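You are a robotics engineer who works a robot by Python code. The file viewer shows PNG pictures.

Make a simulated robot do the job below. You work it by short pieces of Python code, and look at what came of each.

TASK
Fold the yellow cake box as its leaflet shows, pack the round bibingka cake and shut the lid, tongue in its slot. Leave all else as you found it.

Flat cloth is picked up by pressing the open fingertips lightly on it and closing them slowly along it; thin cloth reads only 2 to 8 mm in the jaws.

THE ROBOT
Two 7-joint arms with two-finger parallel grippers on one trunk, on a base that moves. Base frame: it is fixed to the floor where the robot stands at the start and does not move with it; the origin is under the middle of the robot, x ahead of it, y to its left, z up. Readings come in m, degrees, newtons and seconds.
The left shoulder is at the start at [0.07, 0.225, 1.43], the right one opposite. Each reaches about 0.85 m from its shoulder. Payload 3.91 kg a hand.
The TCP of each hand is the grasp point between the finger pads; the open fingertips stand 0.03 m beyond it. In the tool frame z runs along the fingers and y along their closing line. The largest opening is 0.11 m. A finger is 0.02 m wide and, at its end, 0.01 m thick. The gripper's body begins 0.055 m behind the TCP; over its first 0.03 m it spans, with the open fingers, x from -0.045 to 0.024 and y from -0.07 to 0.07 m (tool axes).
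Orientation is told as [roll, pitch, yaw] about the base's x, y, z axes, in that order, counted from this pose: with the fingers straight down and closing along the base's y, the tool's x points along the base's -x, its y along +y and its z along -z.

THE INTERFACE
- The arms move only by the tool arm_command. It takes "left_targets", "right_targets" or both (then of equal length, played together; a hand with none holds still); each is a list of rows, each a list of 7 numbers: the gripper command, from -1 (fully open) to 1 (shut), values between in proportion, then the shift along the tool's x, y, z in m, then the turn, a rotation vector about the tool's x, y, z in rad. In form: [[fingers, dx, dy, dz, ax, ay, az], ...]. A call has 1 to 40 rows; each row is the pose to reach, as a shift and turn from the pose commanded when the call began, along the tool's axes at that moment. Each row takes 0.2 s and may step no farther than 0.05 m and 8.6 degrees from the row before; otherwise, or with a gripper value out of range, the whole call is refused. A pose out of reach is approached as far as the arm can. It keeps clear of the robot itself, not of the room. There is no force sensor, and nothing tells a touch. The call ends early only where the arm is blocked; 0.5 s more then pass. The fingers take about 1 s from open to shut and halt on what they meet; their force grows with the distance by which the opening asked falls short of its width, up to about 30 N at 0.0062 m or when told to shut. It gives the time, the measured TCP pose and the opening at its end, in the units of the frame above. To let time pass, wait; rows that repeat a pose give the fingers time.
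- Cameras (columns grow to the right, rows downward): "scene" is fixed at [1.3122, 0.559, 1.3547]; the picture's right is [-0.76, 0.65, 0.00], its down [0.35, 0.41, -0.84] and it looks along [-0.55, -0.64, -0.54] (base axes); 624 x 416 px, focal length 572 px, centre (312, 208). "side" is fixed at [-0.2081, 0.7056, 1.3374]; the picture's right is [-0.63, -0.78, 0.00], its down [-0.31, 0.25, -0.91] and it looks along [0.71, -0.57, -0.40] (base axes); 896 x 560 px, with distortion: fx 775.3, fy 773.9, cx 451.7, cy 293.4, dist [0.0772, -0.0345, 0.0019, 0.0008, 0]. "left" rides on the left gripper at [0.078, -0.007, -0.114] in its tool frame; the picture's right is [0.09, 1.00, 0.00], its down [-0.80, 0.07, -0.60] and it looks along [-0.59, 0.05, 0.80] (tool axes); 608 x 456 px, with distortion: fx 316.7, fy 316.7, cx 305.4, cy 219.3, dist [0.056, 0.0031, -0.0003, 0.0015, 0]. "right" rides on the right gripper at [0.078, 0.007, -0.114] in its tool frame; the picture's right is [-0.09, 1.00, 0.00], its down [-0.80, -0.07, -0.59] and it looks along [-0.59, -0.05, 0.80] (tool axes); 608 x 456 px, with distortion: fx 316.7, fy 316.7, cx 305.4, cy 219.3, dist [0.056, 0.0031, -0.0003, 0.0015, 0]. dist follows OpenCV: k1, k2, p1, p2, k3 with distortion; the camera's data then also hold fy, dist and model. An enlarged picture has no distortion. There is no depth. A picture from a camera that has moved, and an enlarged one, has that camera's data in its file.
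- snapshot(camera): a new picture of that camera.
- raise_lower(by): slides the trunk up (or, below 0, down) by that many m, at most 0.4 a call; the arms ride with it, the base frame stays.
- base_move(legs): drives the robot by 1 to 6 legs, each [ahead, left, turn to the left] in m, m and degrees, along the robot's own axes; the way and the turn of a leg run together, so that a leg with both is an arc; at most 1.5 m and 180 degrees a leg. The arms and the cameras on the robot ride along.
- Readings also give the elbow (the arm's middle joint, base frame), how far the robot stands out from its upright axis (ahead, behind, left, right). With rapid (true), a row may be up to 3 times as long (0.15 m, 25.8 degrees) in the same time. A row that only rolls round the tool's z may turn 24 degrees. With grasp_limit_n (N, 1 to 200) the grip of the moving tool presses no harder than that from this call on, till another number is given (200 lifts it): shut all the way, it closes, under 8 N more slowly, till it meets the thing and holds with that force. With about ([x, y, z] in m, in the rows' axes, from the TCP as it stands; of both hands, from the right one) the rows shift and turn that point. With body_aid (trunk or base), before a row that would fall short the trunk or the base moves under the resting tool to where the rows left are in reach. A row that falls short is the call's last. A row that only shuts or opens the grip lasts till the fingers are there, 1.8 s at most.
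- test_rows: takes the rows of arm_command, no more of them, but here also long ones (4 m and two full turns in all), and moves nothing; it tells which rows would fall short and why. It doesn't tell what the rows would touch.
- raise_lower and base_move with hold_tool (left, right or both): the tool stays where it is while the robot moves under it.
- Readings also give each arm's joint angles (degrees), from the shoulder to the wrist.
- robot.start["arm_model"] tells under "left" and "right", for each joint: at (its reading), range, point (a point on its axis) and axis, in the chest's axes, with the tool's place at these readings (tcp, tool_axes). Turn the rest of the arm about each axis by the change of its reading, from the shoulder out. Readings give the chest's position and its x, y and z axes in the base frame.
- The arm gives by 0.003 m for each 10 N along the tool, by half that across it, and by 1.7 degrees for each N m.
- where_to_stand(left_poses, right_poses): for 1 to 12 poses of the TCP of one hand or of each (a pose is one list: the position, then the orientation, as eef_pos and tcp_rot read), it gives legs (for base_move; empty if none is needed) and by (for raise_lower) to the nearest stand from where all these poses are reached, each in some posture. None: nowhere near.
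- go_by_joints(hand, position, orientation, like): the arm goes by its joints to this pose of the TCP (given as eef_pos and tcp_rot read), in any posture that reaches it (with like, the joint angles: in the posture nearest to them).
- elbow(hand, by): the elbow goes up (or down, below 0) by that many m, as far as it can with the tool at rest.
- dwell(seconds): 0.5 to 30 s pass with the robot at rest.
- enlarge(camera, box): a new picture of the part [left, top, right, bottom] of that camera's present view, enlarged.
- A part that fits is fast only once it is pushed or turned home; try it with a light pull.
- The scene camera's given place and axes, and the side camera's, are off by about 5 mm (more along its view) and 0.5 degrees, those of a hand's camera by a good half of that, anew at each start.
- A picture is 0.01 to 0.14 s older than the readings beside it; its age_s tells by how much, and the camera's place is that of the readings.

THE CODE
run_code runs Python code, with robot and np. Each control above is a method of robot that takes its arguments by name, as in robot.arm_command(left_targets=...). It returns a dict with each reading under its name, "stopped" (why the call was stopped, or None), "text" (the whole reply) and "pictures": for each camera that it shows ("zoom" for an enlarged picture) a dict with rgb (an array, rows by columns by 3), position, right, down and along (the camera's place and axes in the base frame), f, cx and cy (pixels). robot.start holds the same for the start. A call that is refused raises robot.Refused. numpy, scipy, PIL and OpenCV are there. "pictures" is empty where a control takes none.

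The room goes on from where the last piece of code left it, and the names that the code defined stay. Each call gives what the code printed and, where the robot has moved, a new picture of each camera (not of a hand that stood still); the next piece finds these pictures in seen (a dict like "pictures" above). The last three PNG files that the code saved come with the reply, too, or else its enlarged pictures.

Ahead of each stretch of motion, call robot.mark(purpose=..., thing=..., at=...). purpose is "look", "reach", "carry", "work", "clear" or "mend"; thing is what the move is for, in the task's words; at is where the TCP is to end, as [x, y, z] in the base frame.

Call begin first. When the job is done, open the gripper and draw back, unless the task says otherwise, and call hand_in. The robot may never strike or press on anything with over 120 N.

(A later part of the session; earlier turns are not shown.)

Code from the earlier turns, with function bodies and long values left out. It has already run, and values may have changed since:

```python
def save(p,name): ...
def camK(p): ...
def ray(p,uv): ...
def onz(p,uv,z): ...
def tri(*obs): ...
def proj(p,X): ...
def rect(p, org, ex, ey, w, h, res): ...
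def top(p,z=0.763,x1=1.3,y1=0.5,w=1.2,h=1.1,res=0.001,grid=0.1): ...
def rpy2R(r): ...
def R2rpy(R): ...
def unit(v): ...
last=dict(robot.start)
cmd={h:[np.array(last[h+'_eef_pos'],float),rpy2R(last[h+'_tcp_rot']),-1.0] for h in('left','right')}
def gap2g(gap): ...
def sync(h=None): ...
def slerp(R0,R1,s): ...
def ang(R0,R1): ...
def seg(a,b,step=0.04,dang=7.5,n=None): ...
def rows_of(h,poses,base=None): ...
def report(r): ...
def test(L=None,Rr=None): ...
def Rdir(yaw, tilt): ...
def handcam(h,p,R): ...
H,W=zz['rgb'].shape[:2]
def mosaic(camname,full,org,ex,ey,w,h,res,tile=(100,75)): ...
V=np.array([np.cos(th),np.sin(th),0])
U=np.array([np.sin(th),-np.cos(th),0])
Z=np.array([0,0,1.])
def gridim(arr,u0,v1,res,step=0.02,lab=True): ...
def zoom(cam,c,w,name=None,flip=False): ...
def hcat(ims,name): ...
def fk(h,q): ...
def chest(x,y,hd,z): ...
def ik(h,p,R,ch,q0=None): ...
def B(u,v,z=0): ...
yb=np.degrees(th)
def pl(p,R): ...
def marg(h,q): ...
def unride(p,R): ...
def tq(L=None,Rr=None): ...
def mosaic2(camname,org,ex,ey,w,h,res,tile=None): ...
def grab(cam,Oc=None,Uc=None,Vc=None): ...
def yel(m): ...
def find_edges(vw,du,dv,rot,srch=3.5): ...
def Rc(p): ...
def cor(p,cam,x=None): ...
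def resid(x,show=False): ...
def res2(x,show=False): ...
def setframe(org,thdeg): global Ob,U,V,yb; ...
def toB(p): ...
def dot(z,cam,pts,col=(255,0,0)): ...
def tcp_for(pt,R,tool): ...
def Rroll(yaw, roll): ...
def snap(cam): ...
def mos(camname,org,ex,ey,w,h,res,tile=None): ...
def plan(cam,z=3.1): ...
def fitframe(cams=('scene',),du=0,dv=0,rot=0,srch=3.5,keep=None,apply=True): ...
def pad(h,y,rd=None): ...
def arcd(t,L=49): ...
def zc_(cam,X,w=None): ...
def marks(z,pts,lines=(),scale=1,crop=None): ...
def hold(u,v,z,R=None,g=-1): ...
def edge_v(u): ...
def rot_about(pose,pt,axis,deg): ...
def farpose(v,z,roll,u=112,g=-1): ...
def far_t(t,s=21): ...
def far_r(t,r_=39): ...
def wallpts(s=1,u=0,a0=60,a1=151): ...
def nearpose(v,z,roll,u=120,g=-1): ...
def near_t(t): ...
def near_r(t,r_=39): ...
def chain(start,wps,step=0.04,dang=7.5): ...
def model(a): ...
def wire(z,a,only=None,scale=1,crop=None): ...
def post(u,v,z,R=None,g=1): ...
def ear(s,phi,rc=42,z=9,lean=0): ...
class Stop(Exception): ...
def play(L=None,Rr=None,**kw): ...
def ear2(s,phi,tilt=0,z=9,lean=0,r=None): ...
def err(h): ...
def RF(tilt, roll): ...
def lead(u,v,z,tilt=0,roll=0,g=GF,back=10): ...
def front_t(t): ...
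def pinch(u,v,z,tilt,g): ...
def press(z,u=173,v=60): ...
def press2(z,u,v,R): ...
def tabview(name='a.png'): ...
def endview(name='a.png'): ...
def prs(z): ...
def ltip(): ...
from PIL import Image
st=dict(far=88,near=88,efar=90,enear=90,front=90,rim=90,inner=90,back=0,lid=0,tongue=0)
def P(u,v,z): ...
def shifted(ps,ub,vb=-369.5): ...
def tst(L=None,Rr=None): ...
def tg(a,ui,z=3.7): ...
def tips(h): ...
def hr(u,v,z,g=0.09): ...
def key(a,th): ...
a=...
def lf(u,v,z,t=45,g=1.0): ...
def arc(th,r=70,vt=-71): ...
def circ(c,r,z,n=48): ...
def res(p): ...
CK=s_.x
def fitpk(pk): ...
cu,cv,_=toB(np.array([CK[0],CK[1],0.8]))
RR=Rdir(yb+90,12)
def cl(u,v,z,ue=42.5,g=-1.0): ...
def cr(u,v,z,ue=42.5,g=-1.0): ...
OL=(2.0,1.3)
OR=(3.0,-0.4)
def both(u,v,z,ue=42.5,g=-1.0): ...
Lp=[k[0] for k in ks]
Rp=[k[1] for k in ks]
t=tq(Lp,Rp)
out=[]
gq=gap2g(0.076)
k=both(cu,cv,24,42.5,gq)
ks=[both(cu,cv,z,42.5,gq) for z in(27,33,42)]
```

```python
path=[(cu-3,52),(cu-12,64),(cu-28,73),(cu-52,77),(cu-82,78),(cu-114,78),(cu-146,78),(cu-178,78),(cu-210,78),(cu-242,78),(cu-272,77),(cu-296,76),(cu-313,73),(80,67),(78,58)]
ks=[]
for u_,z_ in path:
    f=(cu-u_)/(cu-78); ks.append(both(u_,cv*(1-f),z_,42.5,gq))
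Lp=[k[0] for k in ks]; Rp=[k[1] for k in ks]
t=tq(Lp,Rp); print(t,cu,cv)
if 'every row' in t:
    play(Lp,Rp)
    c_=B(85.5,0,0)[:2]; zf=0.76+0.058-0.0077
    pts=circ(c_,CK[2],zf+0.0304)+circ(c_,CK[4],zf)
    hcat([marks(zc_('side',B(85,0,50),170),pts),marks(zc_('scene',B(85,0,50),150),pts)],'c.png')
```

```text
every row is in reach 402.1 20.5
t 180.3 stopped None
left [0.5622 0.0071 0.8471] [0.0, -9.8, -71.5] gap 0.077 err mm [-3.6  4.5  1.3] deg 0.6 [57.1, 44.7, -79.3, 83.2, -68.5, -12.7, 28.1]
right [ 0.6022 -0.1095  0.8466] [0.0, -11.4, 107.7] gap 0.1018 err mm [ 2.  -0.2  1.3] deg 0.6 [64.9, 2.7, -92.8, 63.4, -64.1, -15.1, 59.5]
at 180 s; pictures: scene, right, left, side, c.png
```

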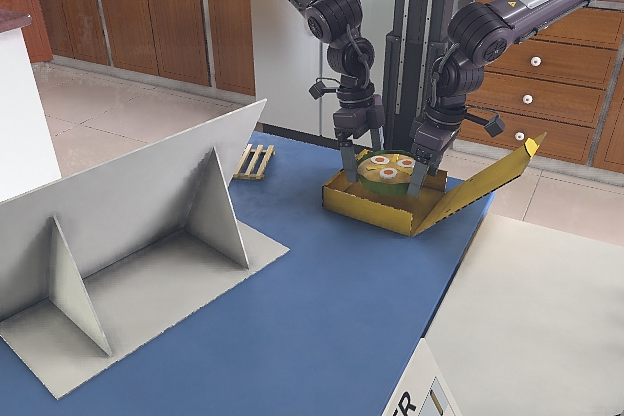

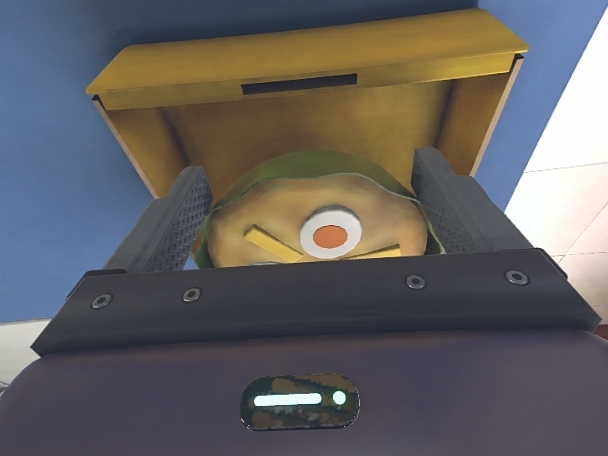

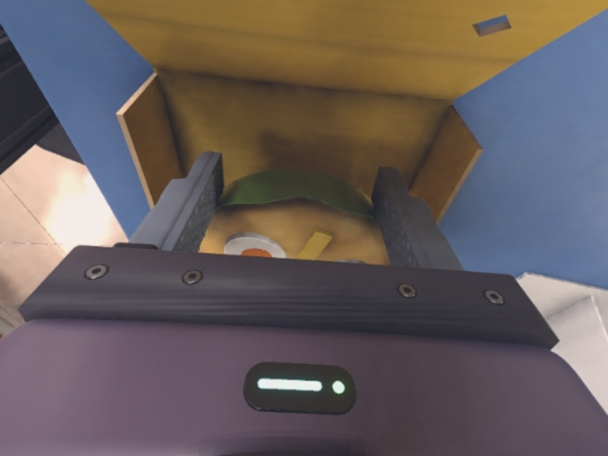

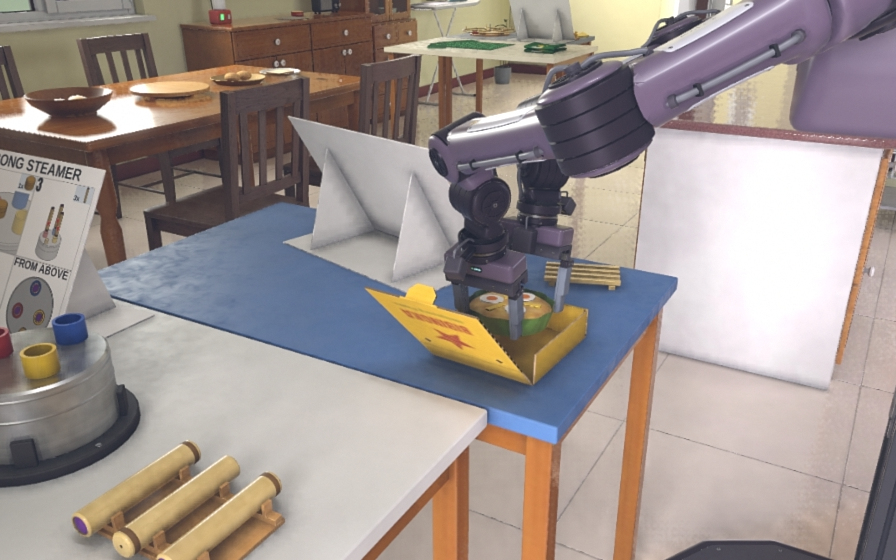

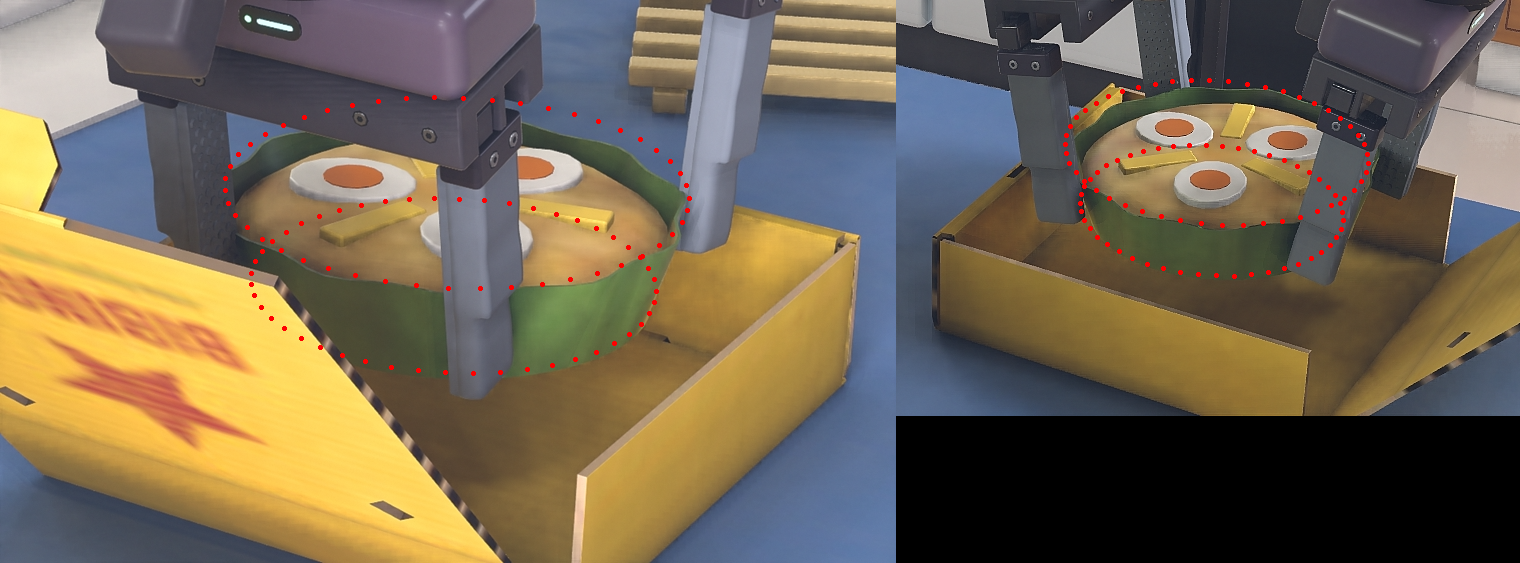

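```python
ks=[both(u_,0,z_,42.5,gq) for u_,z_ in((80,45),(82,31),(82,19),(82,12.5),(82,9.6))]
Lp=[k[0] for k in ks]; Rp=[k[1] for k in ks]
t=tq(Lp,Rp); print(t)
if 'every row' in t:
    robot.mark(purpose='carry',thing='bibingka cake',at=list(Rp[-1][0]))
    play(Lp,Rp)
    robot.mark(purpose='clear',thing='bibingka cake',at=list(Rp[-1][0]))
    play([[Lp[-1][0],Lp[-1][1],gap2g(0.104)]],[[Rp[-1][0],Rp[-1][1],-1.0]],grasp_limit_n=200)
    c_=B(85.5,0,0)[:2]; zf=0.763
    pts=circ(c_,CK[2],zf+0.0304)+circ(c_,CK[4],zf)
    zA=zc_('side',B(60,0,40),220); zB=zc_('scene',B(40,0,60),240)
    st.update(back=48,lid=0)
    hcat([marks(dict(zA,rgb=wire(zA,st)),pts),marks(dict(zB,rgb=wire(zB,st)),pts)],'c.png')
```

```text
every row is in reach
t 181.8 stopped None
left [0.5634 0.0047 0.8   ] [0.0, -9.8, -71.5] gap 0.077 err mm [-3.6  5.9  2.6] deg 0.6 [53.7, 40.6, -81.3, 75.2, -62.6, -13.0, 23.2]
right [ 0.6023 -0.1141  0.8008] [-0.1, -11.8, 107.8] gap 0.1019 err mm [ 0.8 -1.   3.9] deg 0.3 [61.0, 0.5, -95.4, 55.8, -58.1, -14.1, 53.7]
t 183.4 stopped None
left [ 0.5649 -0.0013  0.7983] [0.1, -10.3, -72.1] gap 0.1043 err mm [-2.1 -0.1  0.9] deg 0.3 [53.5, 40.3, -81.4, 75.5, -62.2, -13.0, 23.1]
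right [ 0.6017 -0.1117  0.7988] [-0.2, -11.9, 108.0] gap 0.1101 err mm [0.2 1.4 1.9] deg 0.2 [60.8, 0.5, -95.4, 55.7, -57.7, -14.1, 53.5]
at 183 s; pictures: scene, right, left, side, c.png
```

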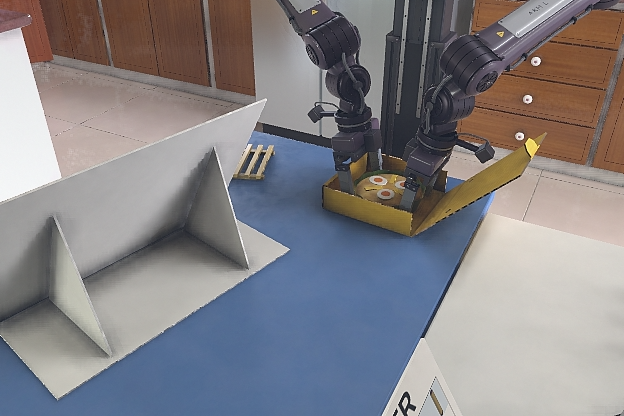

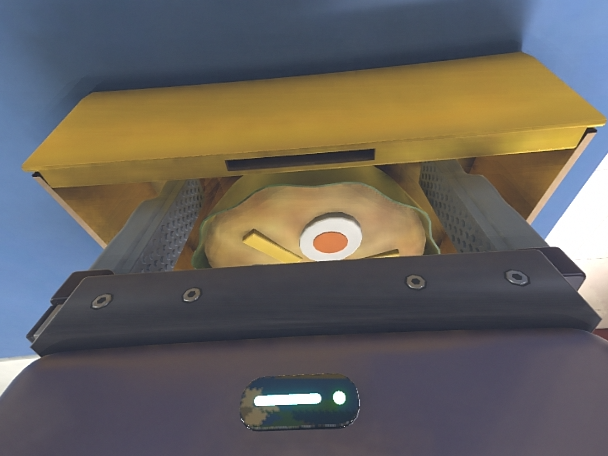

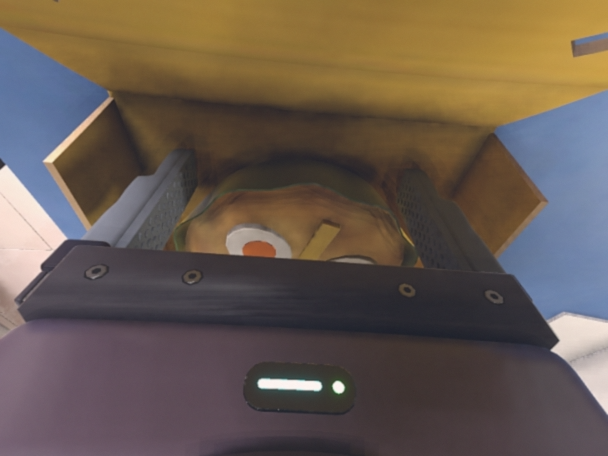

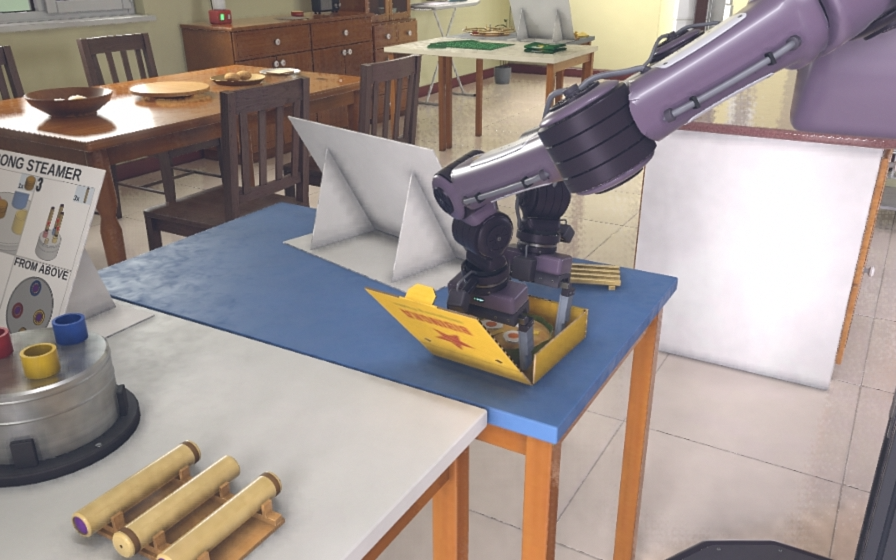

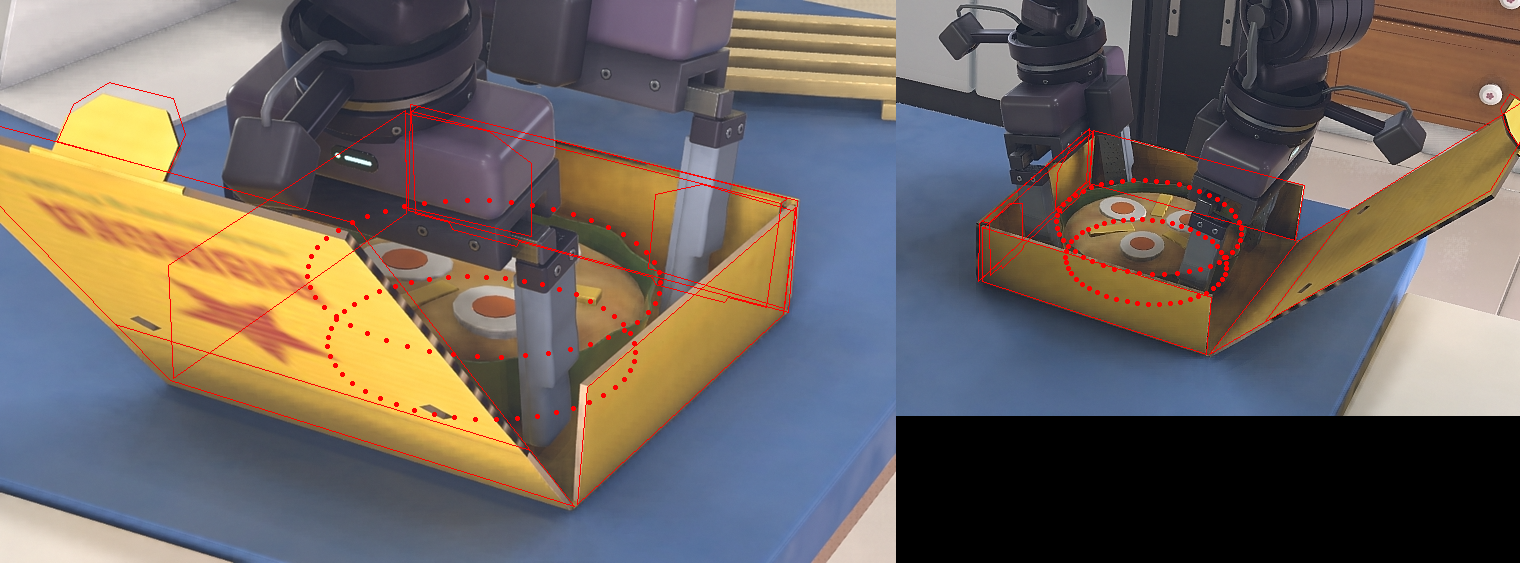

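```python
zR=zc_('right',B(176,0,52),220)
sl=[B(u,v,52) for u in(173.9,178.1) for v in(-24,24)]+[B(u,v,52) for u in(171,180.5) for v in(-30,0,30)]
hcat([np.array(Image.fromarray(marks(zR,sl)).resize((1216,912),Image.LANCZOS))],'a.png')
def rB(R): return np.array([U,V,Z])@R      # tool axes in box coordinates
def boxpts(x,y,z,n=(3,3,6)):
    return np.array([(a,b,c) for a in np.linspace(*x,n[0]) for b in np.linspace(*y,n[1]) for c in np.linspace(*z,n[2])])
def handpts(gap,side=-7):
    h=gap/2; P=[]
    for s in(1,-1):
        P+=[boxpts((-10,10),(s*h,s*(h+10)),(5,30),(3,2,8)),boxpts((-10,10),(s*h,s*(h+14)),(-55,5),(3,2,14))]
    P+=[boxpts((-24,24),(-72,72),(-105,-55),(4,12,5)),boxpts((-45,-24),(-22,22),(-105,-55),(3,4,5)),boxpts((-42,42),(-42,42),(-230,-105),(5,5,8)),boxpts((62,104),(side-18,side+18),(-142,-102),(4,4,4))]
    return np.vstack(P)
def g2gap(g): return (1-g)/2*110
def inB(pose,P): return toB(pose[0])+P@rB(pose[1]).T
def rectd(Q,o,d,L,hv):
    s=(Q[:,0]-o[0])*d[0]+(Q[:,2]-o[1])*d[1]; n=-(Q[:,0]-o[0])*d[1]+(Q[:,2]-o[1])*d[0]
    return np.sqrt(np.maximum(0,np.maximum(-s,s-L))**2+np.maximum(0,abs(Q[:,1])-hv)**2+n**2)-1.5
def chainpts(tb,tl,tt=86):
    o=np.array([-2,1.5]); D=lambda a:np.array([-np.cos(np.radians(a)),np.sin(np.radians(a))])
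    h=o+53*D(tb); e=h+180*D(tb+tl); return o,D(tb),h,D(tb+tl),e,D(tb+tl+tt)
def clear(pose,tb,tl,side=-7):
    Q=inB(pose,handpts(g2gap(pose[2]),side)); o,d0,h,d1,e,d2=chainpts(tb,tl)
    dl=min(rectd(Q,o,d0,53,86.3).min(),rectd(Q,h,d1,180,86.3).min(),rectd(Q,e,d2,23,21).min())
    ex=lambda a,lo,hi:np.maximum(0,np.maximum(lo-a,a-hi))
    dw=min(np.sqrt(ex(Q[:,0],0,176)**2+ex(abs(Q[:,1]),85,89.5)**2+ex(Q[:,2],0,49)**2).min(),np.sqrt(ex(Q[:,0],171,180.5)**2+ex(Q[:,1],-87,87)**2+ex(Q[:,2],0,52)**2).min())
    dc=np.hypot(np.maximum(0,np.hypot(Q[:,0]-85,Q[:,1])-66),ex(Q[:,2],0,35)).min()
    return np.round([dl,dw,dc,Q[:,2].min()],1)
GL=90.0
def fingerpoly(R,vq,gap=GL):
    # inner (+u) finger, clipped to the lid's width; coordinates relative to its tip corner Q
    h=gap/2; P=np.vstack([boxpts((-10,10),(-h,-h-10),(5,30),(2,2,26)),boxpts((-10,10),(-h,-h-14),(-55,5),(2,2,61))])
    Q=(P-np.array([10,-h,30]))@rB(R).T
    return Q[Q[:,1]+vq>=-86.3]
def lp(tb,tl,s,a=21,t=45,vq=-68,off=0,gap=GL):
    R=RF(t,-a); o,d0,h,d1,e,d2=chainpts(tb,tl); n=np.array([-d1[1],d1[0]])   # outward normal of the lid
    Q=fingerpoly(R,vq,gap); m=(Q[:,0]*n[0]+Q[:,2]*n[1]).min()
    q=h+s*d1+(1.5+off-m)*n
    return [tcp_for(B(q[0],vq,q[1]),R,(10,-gap/2,30)),R,gap2g(gap/1000)]
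print(np.round(rB(RF(45,-21)),2))
for tb,tl,s in[(47,0,55),(58,6,54),(70,12,53),(78,20,52),(82,32,50),(80,48,48),(74,66,47),(66,88,47),(60,102,47),(56,113,47)]:
    p=lp(tb,tl,s); print(tb,tl,toB(p[0]),inB(p,np.array([[10,-45,30],[10,45,30]])).round(1).tolist(),clear(p,tb,tl))
```

```text
[[ 0.25 -0.93  0.25]
 [-0.71 -0.    0.71]
 [-0.66 -0.36 -0.66]]
47 0 [-151.   -82.1   69.1] [[-98.9, -68.0, 58.8], [-182.9, -68.0, 26.6]] [  0.2  92.1 124.3  23. ]
58 6 [-123.4  -82.1   96.7] [[-71.3, -68.0, 86.4], [-155.3, -68.0, 54.2]] [  0.1  76.2 110.5  50.6]
70 12 [-90.8 -82.1 112.5] [[-38.7, -68.0, 102.2], [-122.7, -68.0, 70.0]] [ 0.  66.2 97.5 66.4]
78 20 [-68.1 -82.1 116.5] [[-16.0, -68.0, 106.2], [-100.0, -68.0, 74.0]] [ 0.  61.8 88.9 70.4]
82 32 [-49.  -82.1 113.4] [[3.1, -68.0, 103.1], [-80.9, -68.0, 70.9]] [-0.  56.7 79.1 67.3]
80 48 [-39.  -82.1 105.9] [[13.1, -68.0, 95.6], [-70.9, -68.0, 63.4]] [-0.  49.6 69.  59.8]
74 66 [-35.8 -82.1  96.6] [[16.3, -68.0, 86.3], [-67.7, -68.0, 54.1]] [ 0.  41.  59.8 50.5]
66 88 [-34.5 -82.1  82.9] [[17.6, -68.0, 72.6], [-66.4, -68.0, 40.4]] [-0.  29.1 47.4 36.8]
60 102 [-36.4 -82.1  73.6] [[15.7, -68.0, 63.3], [-68.3, -68.0, 31.1]] [-0.  22.1 40.3 27.5]
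56 113 [-37.9 -82.1  66.2] [[14.2, -68.0, 55.9], [-69.8, -68.0, 23.7]] [ 0.  16.7 35.4 20.1]
at 183 s; pictures: a.png
```

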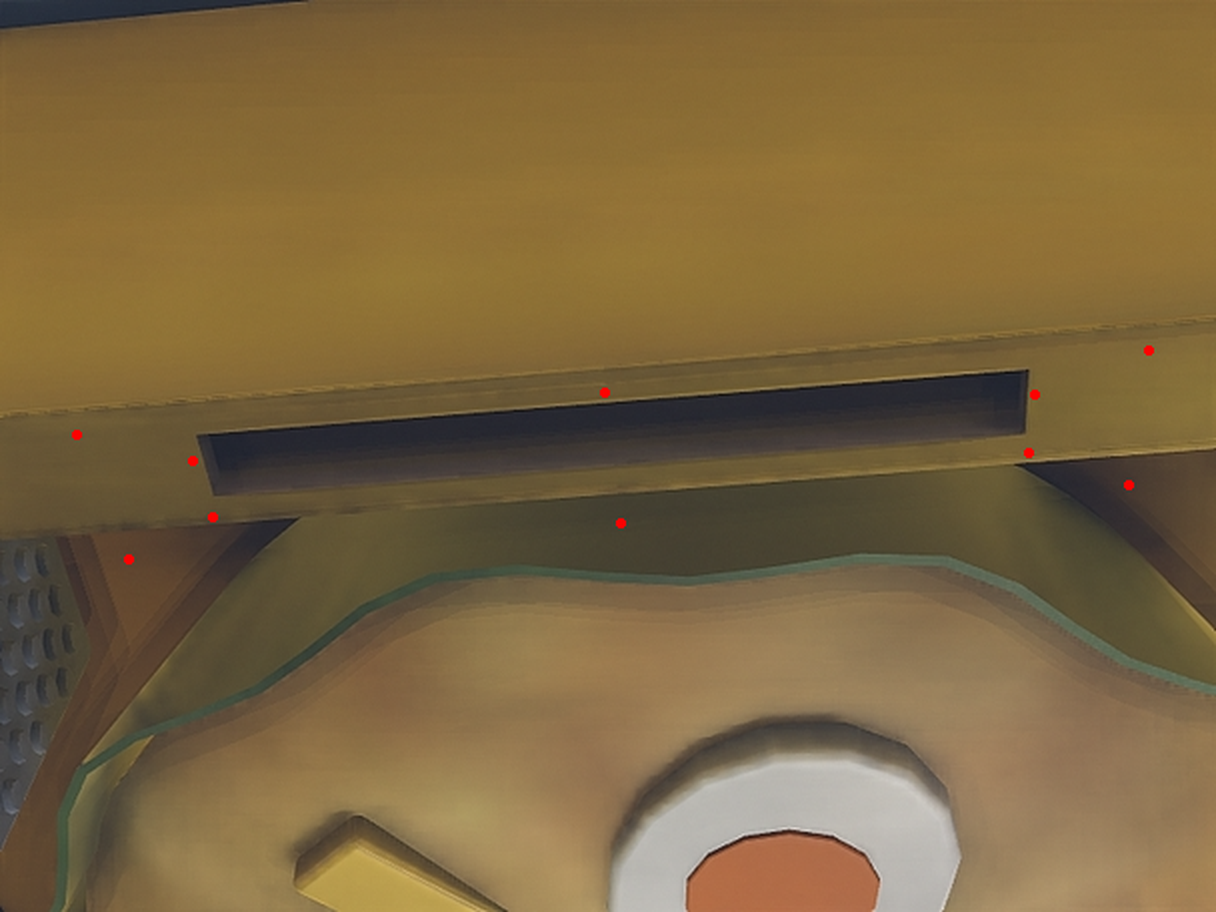

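```python
gL=gap2g(GL/1000)
pL=toB(cmd['left'][0]); print(pL)
ent=lp(47,0,55,vq=-116,off=9); ent2=lp(47,0,55,vq=-72,off=7)
print(toB(ent[0]))
W=[[B(pL[0]-5,0,pL[2]+14),cmd['left'][1],cmd['left'][2]]+[1],[B(pL[0]-8,-4,98),Rdir(yb-84,10),cmd['left'][2]]+[1],
   [B(12,-95,112),Rdir(yb-56,19),gL]+[4],[B(-45,-150,104),Rdir(yb-30,33),gL]+[4],ent+[4],ent2+[1]]
try:
    Lp=chain(cmd['left'],W)
except Exception as e: print(e)
from scipy.spatial.transform import Rotation as Ro
def steps(start,ps):
    o=[];a=start
    for b in ps:
        o.append((round(np.linalg.norm(b[0]-a[0])*1000),round(np.degrees(Ro.from_matrix(a[1].T@b[1]).magnitude()),1))); a=b
    return o
print(steps(cmd['left'],Lp))
a=cmd['left']
for p in Lp:
    m=seg(a,p,n=2)[0]; print(toB(p[0]),clear(m,47,0),clear(p,47,0)); a=p
hold2=[tcp_for(B(148,-0.4,-3.8),RR,(10,0,30)),RR,-1.0]
Rs=Rdir(yb+90,18)
def stop(u,z=36,v=-16,R=None): 
    R=Rs if R is None else R
    return [tcp_for(B(u,v,z),R,(-10,0,30)),R,-1.0]
out=[cr(90,0,22),cr(98,0,52),cr(118,-4,68),stop(184,64,-12),stop(190,48),stop(184,36)]
for tb,tl in((81,39),(80,48),(78,55)):
    print(tb,tl,[clear(p,tb,tl,7).tolist() for p in [hold2]+out])
```

```text
[26.4  1.3 37.4]
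Traceback (most recent call last):
  File "code104", line 3, in <module>
    ent=lp(47,0,55,vq=-116,off=9); ent2=lp(47,0,55,vq=-72,off=7)
  File "code103", line 36, in lp
    Q=fingerpoly(R,vq,gap); m=(Q[:,0]*n[0]+Q[:,2]*n[1]).min()
                              ~~~~~~~~~~~~~~~~~~~~~~~~~~~~~^^
ValueError: zero-size array to reduction operation minimum which has no identity
at 183 s; pictures: none, as the robot has not moved
```

```python
ent2=lp(47,0,55,vq=-72,off=7); ent=[ent2[0]-V*0.044,ent2[1],ent2[2]]
print(toB(ent[0]))
W=[[B(pL[0]-5,0,pL[2]+16),cmd['left'][1],cmd['left'][2]]+[1],[B(pL[0]-8,-4,98),Rdir(yb-84,10),cmd['left'][2]]+[1],
   [B(12,-95,112),Rdir(yb-57,19),gL]+[4],[B(-55,-150,104),Rdir(yb-32,33),gL]+[4],ent+[4],ent2+[1]]
Lp=chain(cmd['left'],W)
from scipy.spatial.transform import Rotation as Ro
def steps(start,ps):
    o=[];a=start
    for b in ps:
        o.append((round(np.linalg.norm(b[0]-a[0])*1000),round(np.degrees(Ro.from_matrix(a[1].T@b[1]).magnitude()),1))); a=b
    return o
print(steps(cmd['left'],Lp))
a=cmd['left']
for p in Lp:
    m=seg(a,p,n=2)[0]; print(toB(p[0]),clear(m,47,0),clear(p,47,0)); a=p
hold2=[tcp_for(B(148,-0.4,-3.8),RR,(10,0,30)),RR,-1.0]
Rs=Rdir(yb+90,18)
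def stop(u,z=36,v=-16,R=None): 
    R=Rs if R is None else R
    return [tcp_for(B(u,v,z),R,(-10,0,30)),R,-1.0]
out=[cr(90,0,22),cr(98,0,52),cr(118,-4,68),stop(184,64,-12),stop(190,48),stop(184,36)]
for tb,tl in((81,39),(80,48),(78,55)):
    print(tb,tl,[clear(p,tb,tl,7).tolist() for p in [hold2]+out])
```

```text
[-155.1 -130.1   65.3]
[(17, np.float64(0.0)), (45, np.float64(6.0)), (23, np.float64(7.1)), (23, np.float64(7.1)), (23, np.float64(7.1)), (23, np.float64(7.1)), (22, np.float64(7.1)), (22, np.float64(7.1)), (22, np.float64(7.1)), (22, np.float64(7.1)), (27, np.float64(10.4)), (27, np.float64(10.4)), (27, np.float64(10.4)), (27, np.float64(10.4)), (44, np.float64(0.0))]
[21.4 -0.  53.4] [15.7 18.4  3.  14.1] [19.3 19.   5.1 22.1]
[18.4 -4.  98. ] [33.2 20.8 13.9 44.4] [39.5 25.9 35.6 66.7]
[ 16.8 -26.7 101.5] [37.4 21.1 37.8 68.2] [42.2 20.6 39.1 69.6]
[ 15.2 -49.5 105. ] [42.6 22.3 40.9 71.2] [41.8 24.8 43.4 72.9]
[ 13.6 -72.2 108.5] [43.6 30.2 46.5 74.7] [42.6 36.8 49.7 76.5]
[ 12. -95. 112.] [41.6 43.2 53.7 78.4] [40.8 43.7 58.9 80.4]
[  -4.7 -108.7  110. ] [32.9 42.9 65.6 79.1] [25.1 45.4 73.8 77.9]
[ -21.5 -122.5  108. ] [17.1 49.2 83.2 76.9] [ 9.2 54.2 93.5 75.9]
[ -38.2 -136.2  106. ] [  2.4  61.1 103.2  75.1] [  3.2  66.2 108.8  74.4]
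[ -55. -150.  104.] [  4.   69.3 114.9  73.8] [ 13.7  72.6 121.2  73.4]
[ -80.  -145.    94.3] [ 22.1  67.5 120.3  66.8] [ 33.  65. 120.  60.]
[-105.1 -140.1   84.6] [ 45.5  63.7 121.2  53.3] [ 41.3  65.3 123.6  46.4]
[-130.1 -135.1   75. ] [ 32.7  70.5 127.6  39.7] [ 27.5  78.8 133.2  32.9]
[-155.1 -130.1   65.3] [ 23.3  88.1 140.2  26. ] [ 26.   97.8 148.5  19.2]
[-155.1  -86.1   65.3] [ 15.2  94.2 137.9  19.2] [  6.4  95.  128.7  19.2]
81 39 [[35.4, 11.0, 3.8, -3.8], [35.0, 11.5, 6.7, 17.9], [33.4, 9.9, 20.9, 47.9], [50.0, 11.9, 41.5, 63.9], [85.2, 12.5, 51.0, 57.8], [95.8, 9.5, 47.8, 41.8], [93.8, 3.5, 40.4, 29.8]]
80 48 [[15.0, 11.0, 3.8, -3.8], [13.5, 11.5, 6.7, 17.9], [12.0, 9.9, 20.9, 47.9], [28.8, 11.9, 41.5, 63.9], [62.5, 12.5, 51.0, 57.8], [73.1, 9.5, 47.8, 41.8], [71.0, 3.5, 40.4, 29.8]]
78 55 [[4.6, 11.0, 3.8, -3.8], [7.7, 11.5, 6.7, 17.9], [2.4, 9.9, 20.9, 47.9], [17.4, 11.9, 41.5, 63.9], [50.1, 12.5, 51.0, 57.8], [60.7, 9.5, 47.8, 41.8], [58.7, 3.5, 40.4, 29.8]]
at 183 s; pictures: none, as the robot has not moved
```

```python
from scipy.spatial.transform import Slerp
from scipy.interpolate import CubicSpline
ctrl=np.array([(pL[0]-5,0,55),(pL[0]-8,-6,97),(16,-60,110),(6,-125,112),(-35,-172,106),(-100,-168,86),(-148,-138,68),(-155,-112,65.3),toB(ent2[0])])
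dd=np.r_[0,np.cumsum(np.linalg.norm(np.diff(ctrl,axis=0),axis=1))]; cs=CubicSpline(dd,ctrl)
N=15; ss=np.r_[0,np.linspace(dd[1]*0.9,dd[-1],N-1)]
sl_=Slerp([0,1],Ro.from_matrix([cmd['left'][1],ent2[1]]))
fr=np.clip((np.arange(N))/(N-2),0,1)
Lp=[[B(*cs(s)),sl_(f).as_matrix(),cmd['left'][2]+(gL-cmd['left'][2])*np.clip((i-1)/3,0,1)] for i,(s,f) in enumerate(zip(ss,fr))]
a=cmd['left']; mn=[]
for p in Lp:
    m=seg(a,p,n=2)[0]; mn.append(np.minimum(clear(m,47,0),clear(p,47,0))); a=p
print(np.array(mn)); print(steps(cmd['left'],Lp))
Rp=[[cmd['right'][0]+(hold2[0]-cmd['right'][0])*min(1,(i+1)/3),RR,-1.0] for i in range(N)]
S1=[lp(*k) for k in[(47,0,55),(53,3,55),(60,7,54),(67,11,53),(73,15,53),(78,21,52),(81,29,51),(81,38,49),(80,46,48)]]
t=tq(Lp+S1,Rp+[hold2]*len(S1)); print(t)
ok='every row' in t and np.array(mn)[1:-1,0].min()>8 and max(s[1] for s in steps(cmd['left'],Lp))<8.5
if ok:
    robot.mark(purpose='reach',thing='lid of the cake box',at=list(Lp[-1][0]))
    play(Lp,Rp)
    robot.mark(purpose='work',thing='lid of the cake box',at=list(S1[-1][0]))
    play(S1,None)
    st.update(back=80,lid=46)
    zA=zc_('side',B(50,0,100),300); zB=zc_('scene',B(60,0,100),220)
    hcat([wire(zA,st),wire(zB,st)],'c.png')
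```

```text
[[ 16.3  18.4   3.   14.9]
 [ 28.5  21.3  12.7  43. ]
 [ 30.8  21.5  38.4  67.8]
 [ 34.2  26.6  45.5  75.4]
 [ 44.3  37.3  51.   78.6]
 [ 40.3  34.9  59.9  79.9]
 [ 29.6  36.   76.   78.2]
 [ 29.   48.2 100.2  74.3]
 [ 31.7  70.2 127.   67.7]
 [ 40.8  92.7 141.6  58.1]
 [ 55.8  87.6 143.5  46.6]
 [ 54.4  86.1 144.8  34.7]
 [ 34.9  89.6 146.5  24.8]
 [ 19.5  93.2 140.6  19.3]
 [  6.4  93.9 128.7  19.2]]
[(18, np.float64(0.0)), (40, np.float64(7.9)), (26, np.float64(7.9)), (30, np.float64(7.9)), (29, np.float64(7.9)), (28, np.float64(7.9)), (29, np.float64(7.9)), (29, np.float64(7.9)), (27, np.float64(7.9)), (28, np.float64(7.9)), (30, np.float64(7.9)), (31, np.float64(7.9)), (28, np.float64(7.9)), (28, np.float64(7.9)), (28, np.float64(0.0))]
every row is in reach
t 186.9 stopped None
left [0.4255 0.1424 0.8283] [-28.4, -41.4, 37.7] gap 0.0901 err mm [-2.4 -2.2  3. ] deg 0.2 [15.9, 82.1, -78.7, 98.4, 17.7, 2.6, 95.6]
right [ 0.6027 -0.1124  0.7941] [-0.1, -12.0, 107.9] gap 0.1101 err mm [1.  1.6 6.5] deg 0.1 [60.4, 0.1, -95.7, 54.2, -57.0, -13.4, 52.5]
t 189.0 stopped None
left [0.4649 0.037  0.8714] [-28.8, -41.4, 38.0] gap 0.0901 err mm [-2.  -0.   4.5] deg 0.3 [19.8, 80.1, -80.6, 115.6, 16.7, -15.9, 90.7]
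right [ 0.6027 -0.1124  0.7941] [-0.1, -12.0, 107.9] gap 0.1101 err mm [1.  1.6 6.5] deg 0.1 [60.1, -0.3, -95.9, 53.2, -56.5, -13.2, 52.0]
at 189 s; pictures: scene, right, left, side, c.png
```

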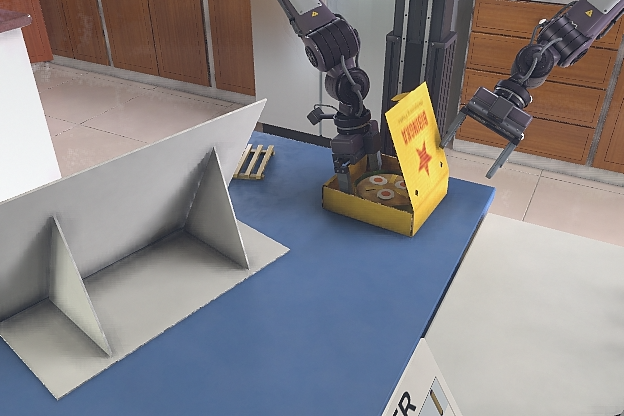

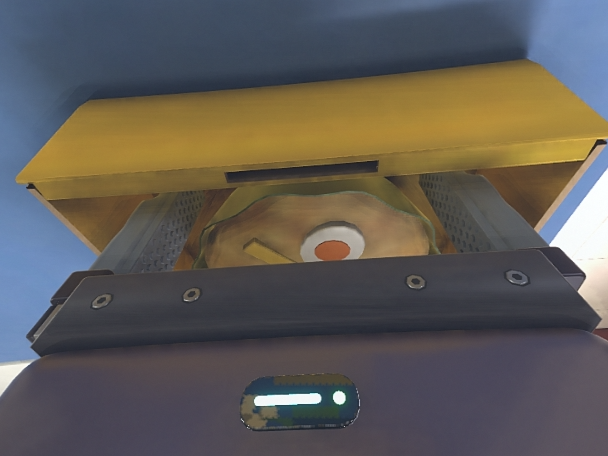

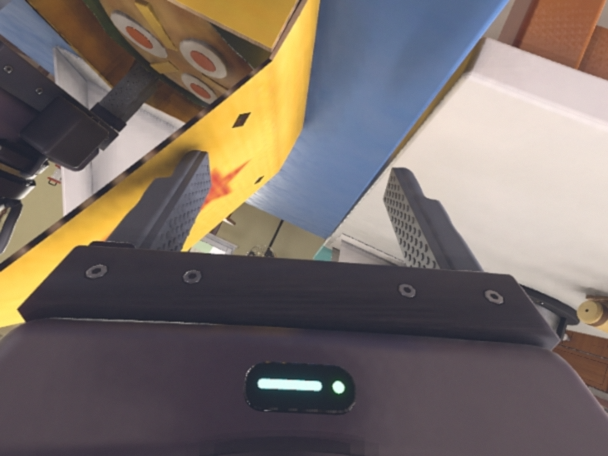

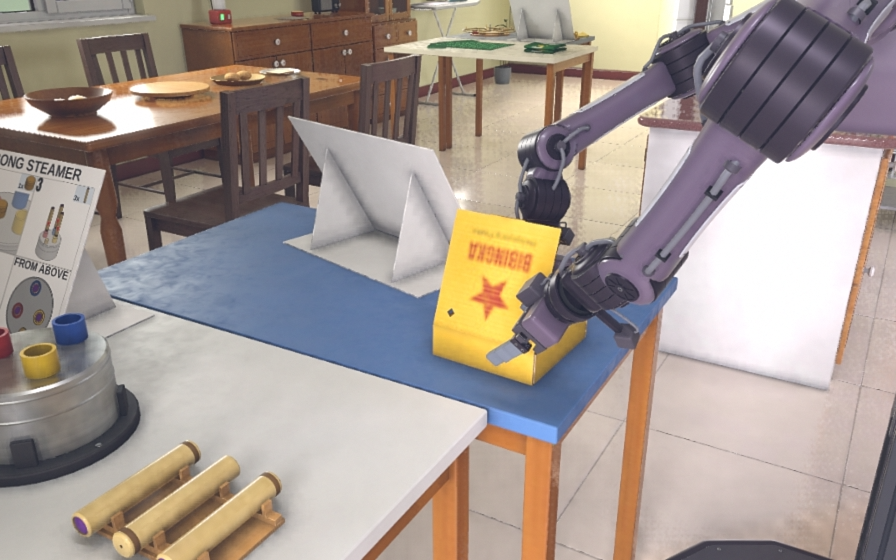

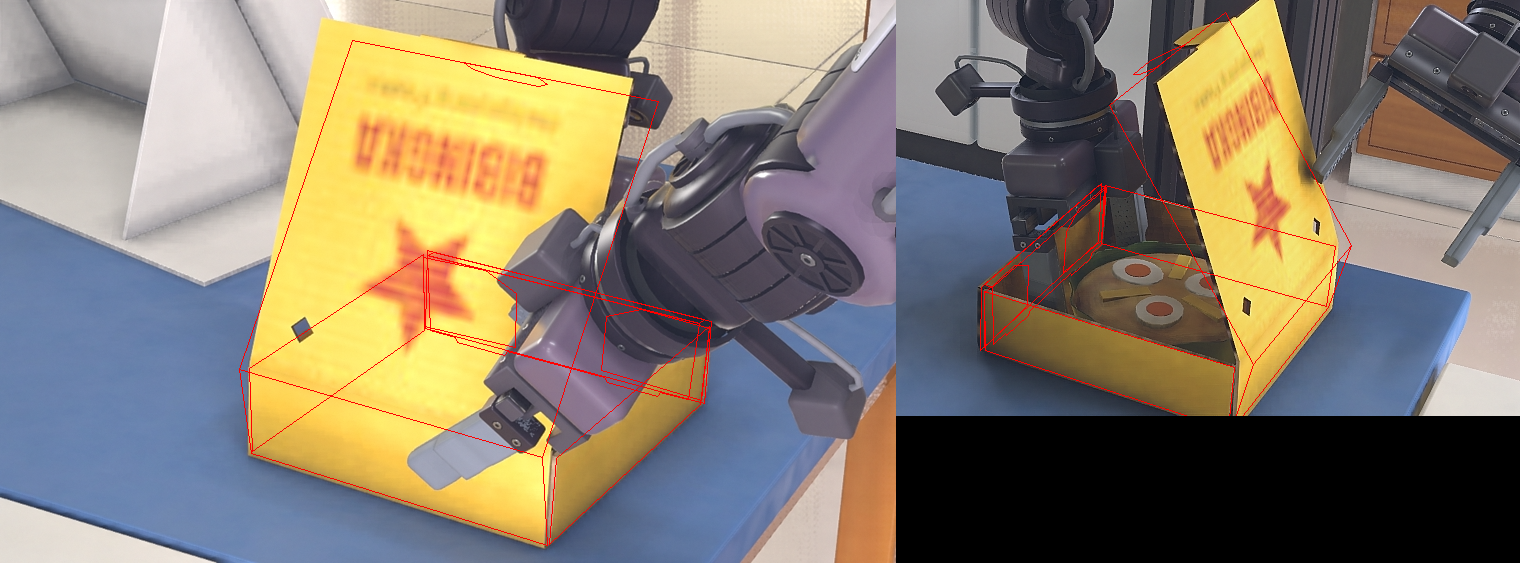

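```python
A=[lp(88,36,46),lp(87,40,46)]
S2=[lp(87,41,46),lp(86,43,46),lp(85,46,46),lp(84,50,46),lp(81,57,46),lp(78,65,46),lp(74,74,46),lp(70,84,46),lp(66,93,46)]
print([toB(p[0]).tolist() for p in [cmd['left']]+A+S2])
out=[cr(91,0,14),cr(96,0,40),cr(108,-2,64),stop(178,66,-9),stop(191,58,-14),stop(189,44),stop(184,36)]
Lp=A+S2; Rp=[cmd['right']]*2+out+[out[-1]]*2
print([clear(p,88,k,7).tolist() for p,k in zip(Rp,(30,34,36,37,39,42,47,52,60,68,75))])
t=tq(Lp,Rp); print(t)
if 'every row' in t:
    robot.mark(purpose='work',thing='lid of the cake box',at=list(Lp[-1][0]))
    play(Lp,Rp)
    st.update(back=66,lid=93)
    zA=zc_('side',B(70,0,50),240); zB=zc_('scene',B(80,0,60),170)
    hcat([wire(zA,st),wire(zB,st)],'c.png')
```

```text
[[-40.8, -82.1, 106.9], [-36.3, -82.1, 106.9], [-34.7, -82.1, 105.5], [-33.8, -82.1, 105.0], [-33.9, -82.1, 104.5], [-33.3, -82.1, 103.4], [-31.9, -82.1, 101.6], [-31.7, -82.1, 98.7], [-31.0, -82.1, 94.7], [-31.6, -82.1, 90.0], [-32.0, -82.1, 83.9], [-33.3, -82.1, 78.1]]
[[35.4, 11.0, 3.8, -3.8], [23.5, 11.0, 3.8, -3.8], [19.9, 8.9, 7.3, 9.9], [15.5, 9.3, 11.8, 35.9], [15.3, 7.9, 34.3, 59.9], [43.9, 12.9, 48.8, 59.8], [45.0, 12.1, 52.9, 51.8], [34.9, 8.5, 46.0, 37.8], [13.6, 3.5, 40.4, 29.8], [13.0, 3.5, 40.4, 29.8], [20.8, 3.5, 40.4, 29.8]]
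every row is in reach
t 191.5 stopped None
left [0.4687 0.0262 0.8418] [-29.4, -41.2, 38.0] gap 0.0906 err mm [-0.5 -3.7  3.7] deg 0.7 [18.2, 75.1, -81.1, 111.0, 18.6, -15.1, 89.0]
right [ 0.6052 -0.1752  0.8241] [-0.4, -18.1, 107.8] gap 0.1101 err mm [ 0.3 -0.9  2.7] deg 0.5 [59.9, 19.1, -92.9, 77.9, -54.3, -15.0, 53.7]
at 192 s; pictures: scene, right, left, side, c.png
```

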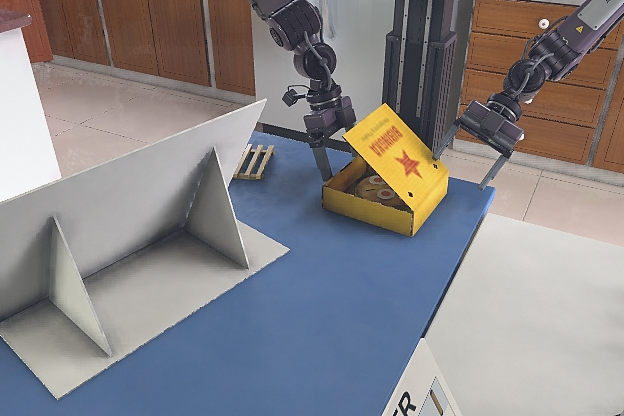

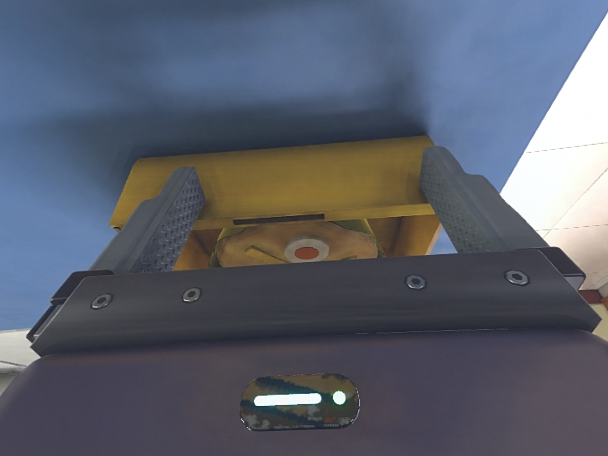

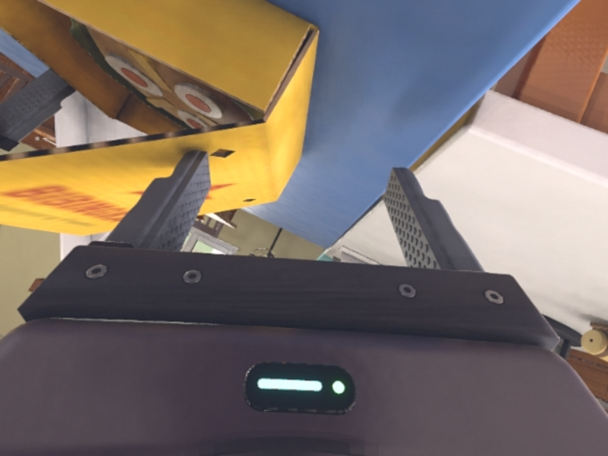

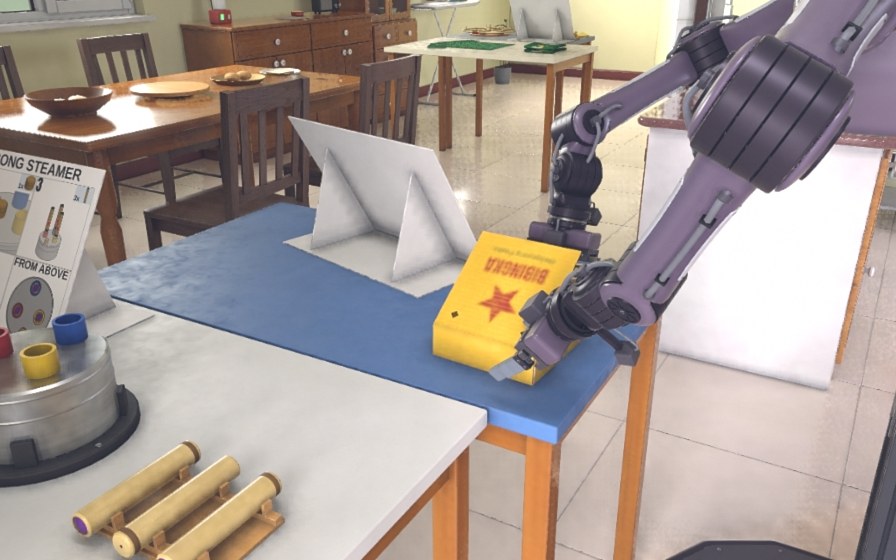

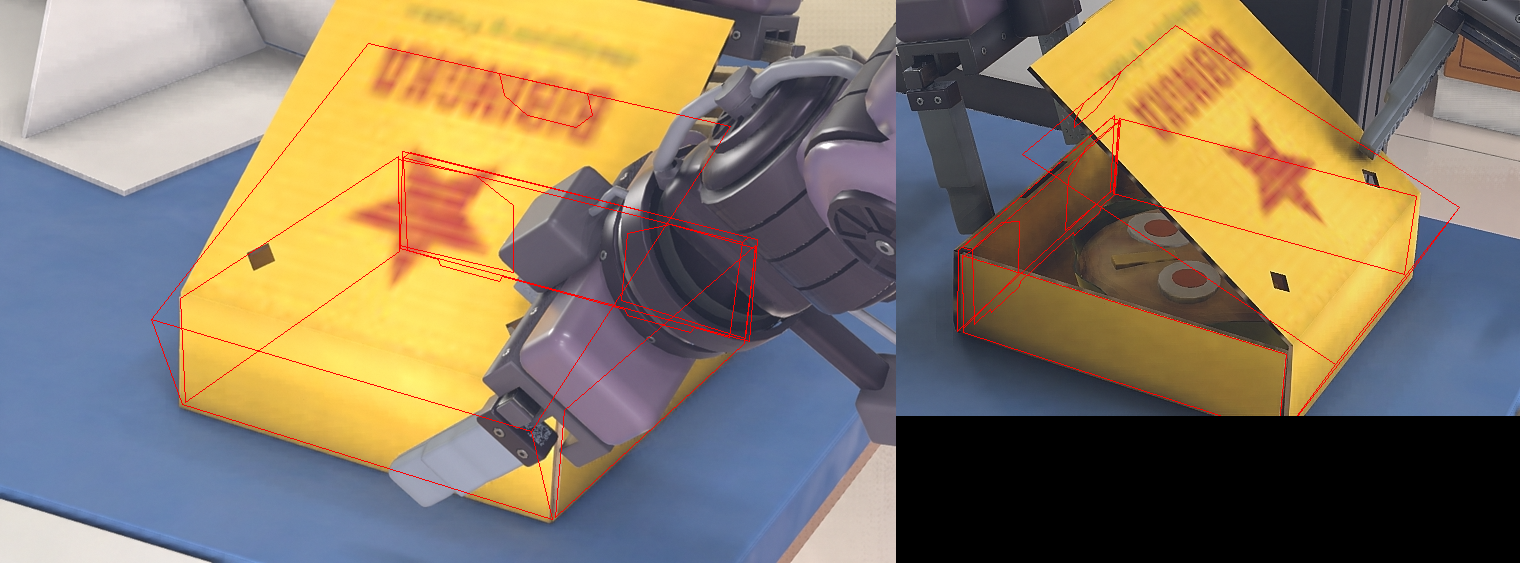

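```python
def meas(h): return [np.array(last[h+'_eef_pos']),rpy2R(last[h+'_tcp_rot']),cmd[h][2]]
print(inB(meas('left'),np.array([[10,-45,30],[10,-55,30],[10,45,30]])).round(1))
st.update(back=90,lid=55)
zB=zc_('scene',B(80,0,80),200); zL=snap('left')
zC=zc_('scene',B(15,-70,70),60)
hcat([np.array(Image.fromarray(wire(zB,st)).resize((1248,832),Image.LANCZOS))],'a.png')
hcat([marks(dict(zC,rgb=wire(zC,st)),tips('left')),marks(dict(zL,rgb=wire(zL,st)),tips('left'))],'b.png')
```

```text
[[ 22.4 -69.9  72.2]
 [ 31.7 -69.9  75.9]
 [-61.2 -69.4  38.9]]
at 192 s; pictures: a.png, b.png
```

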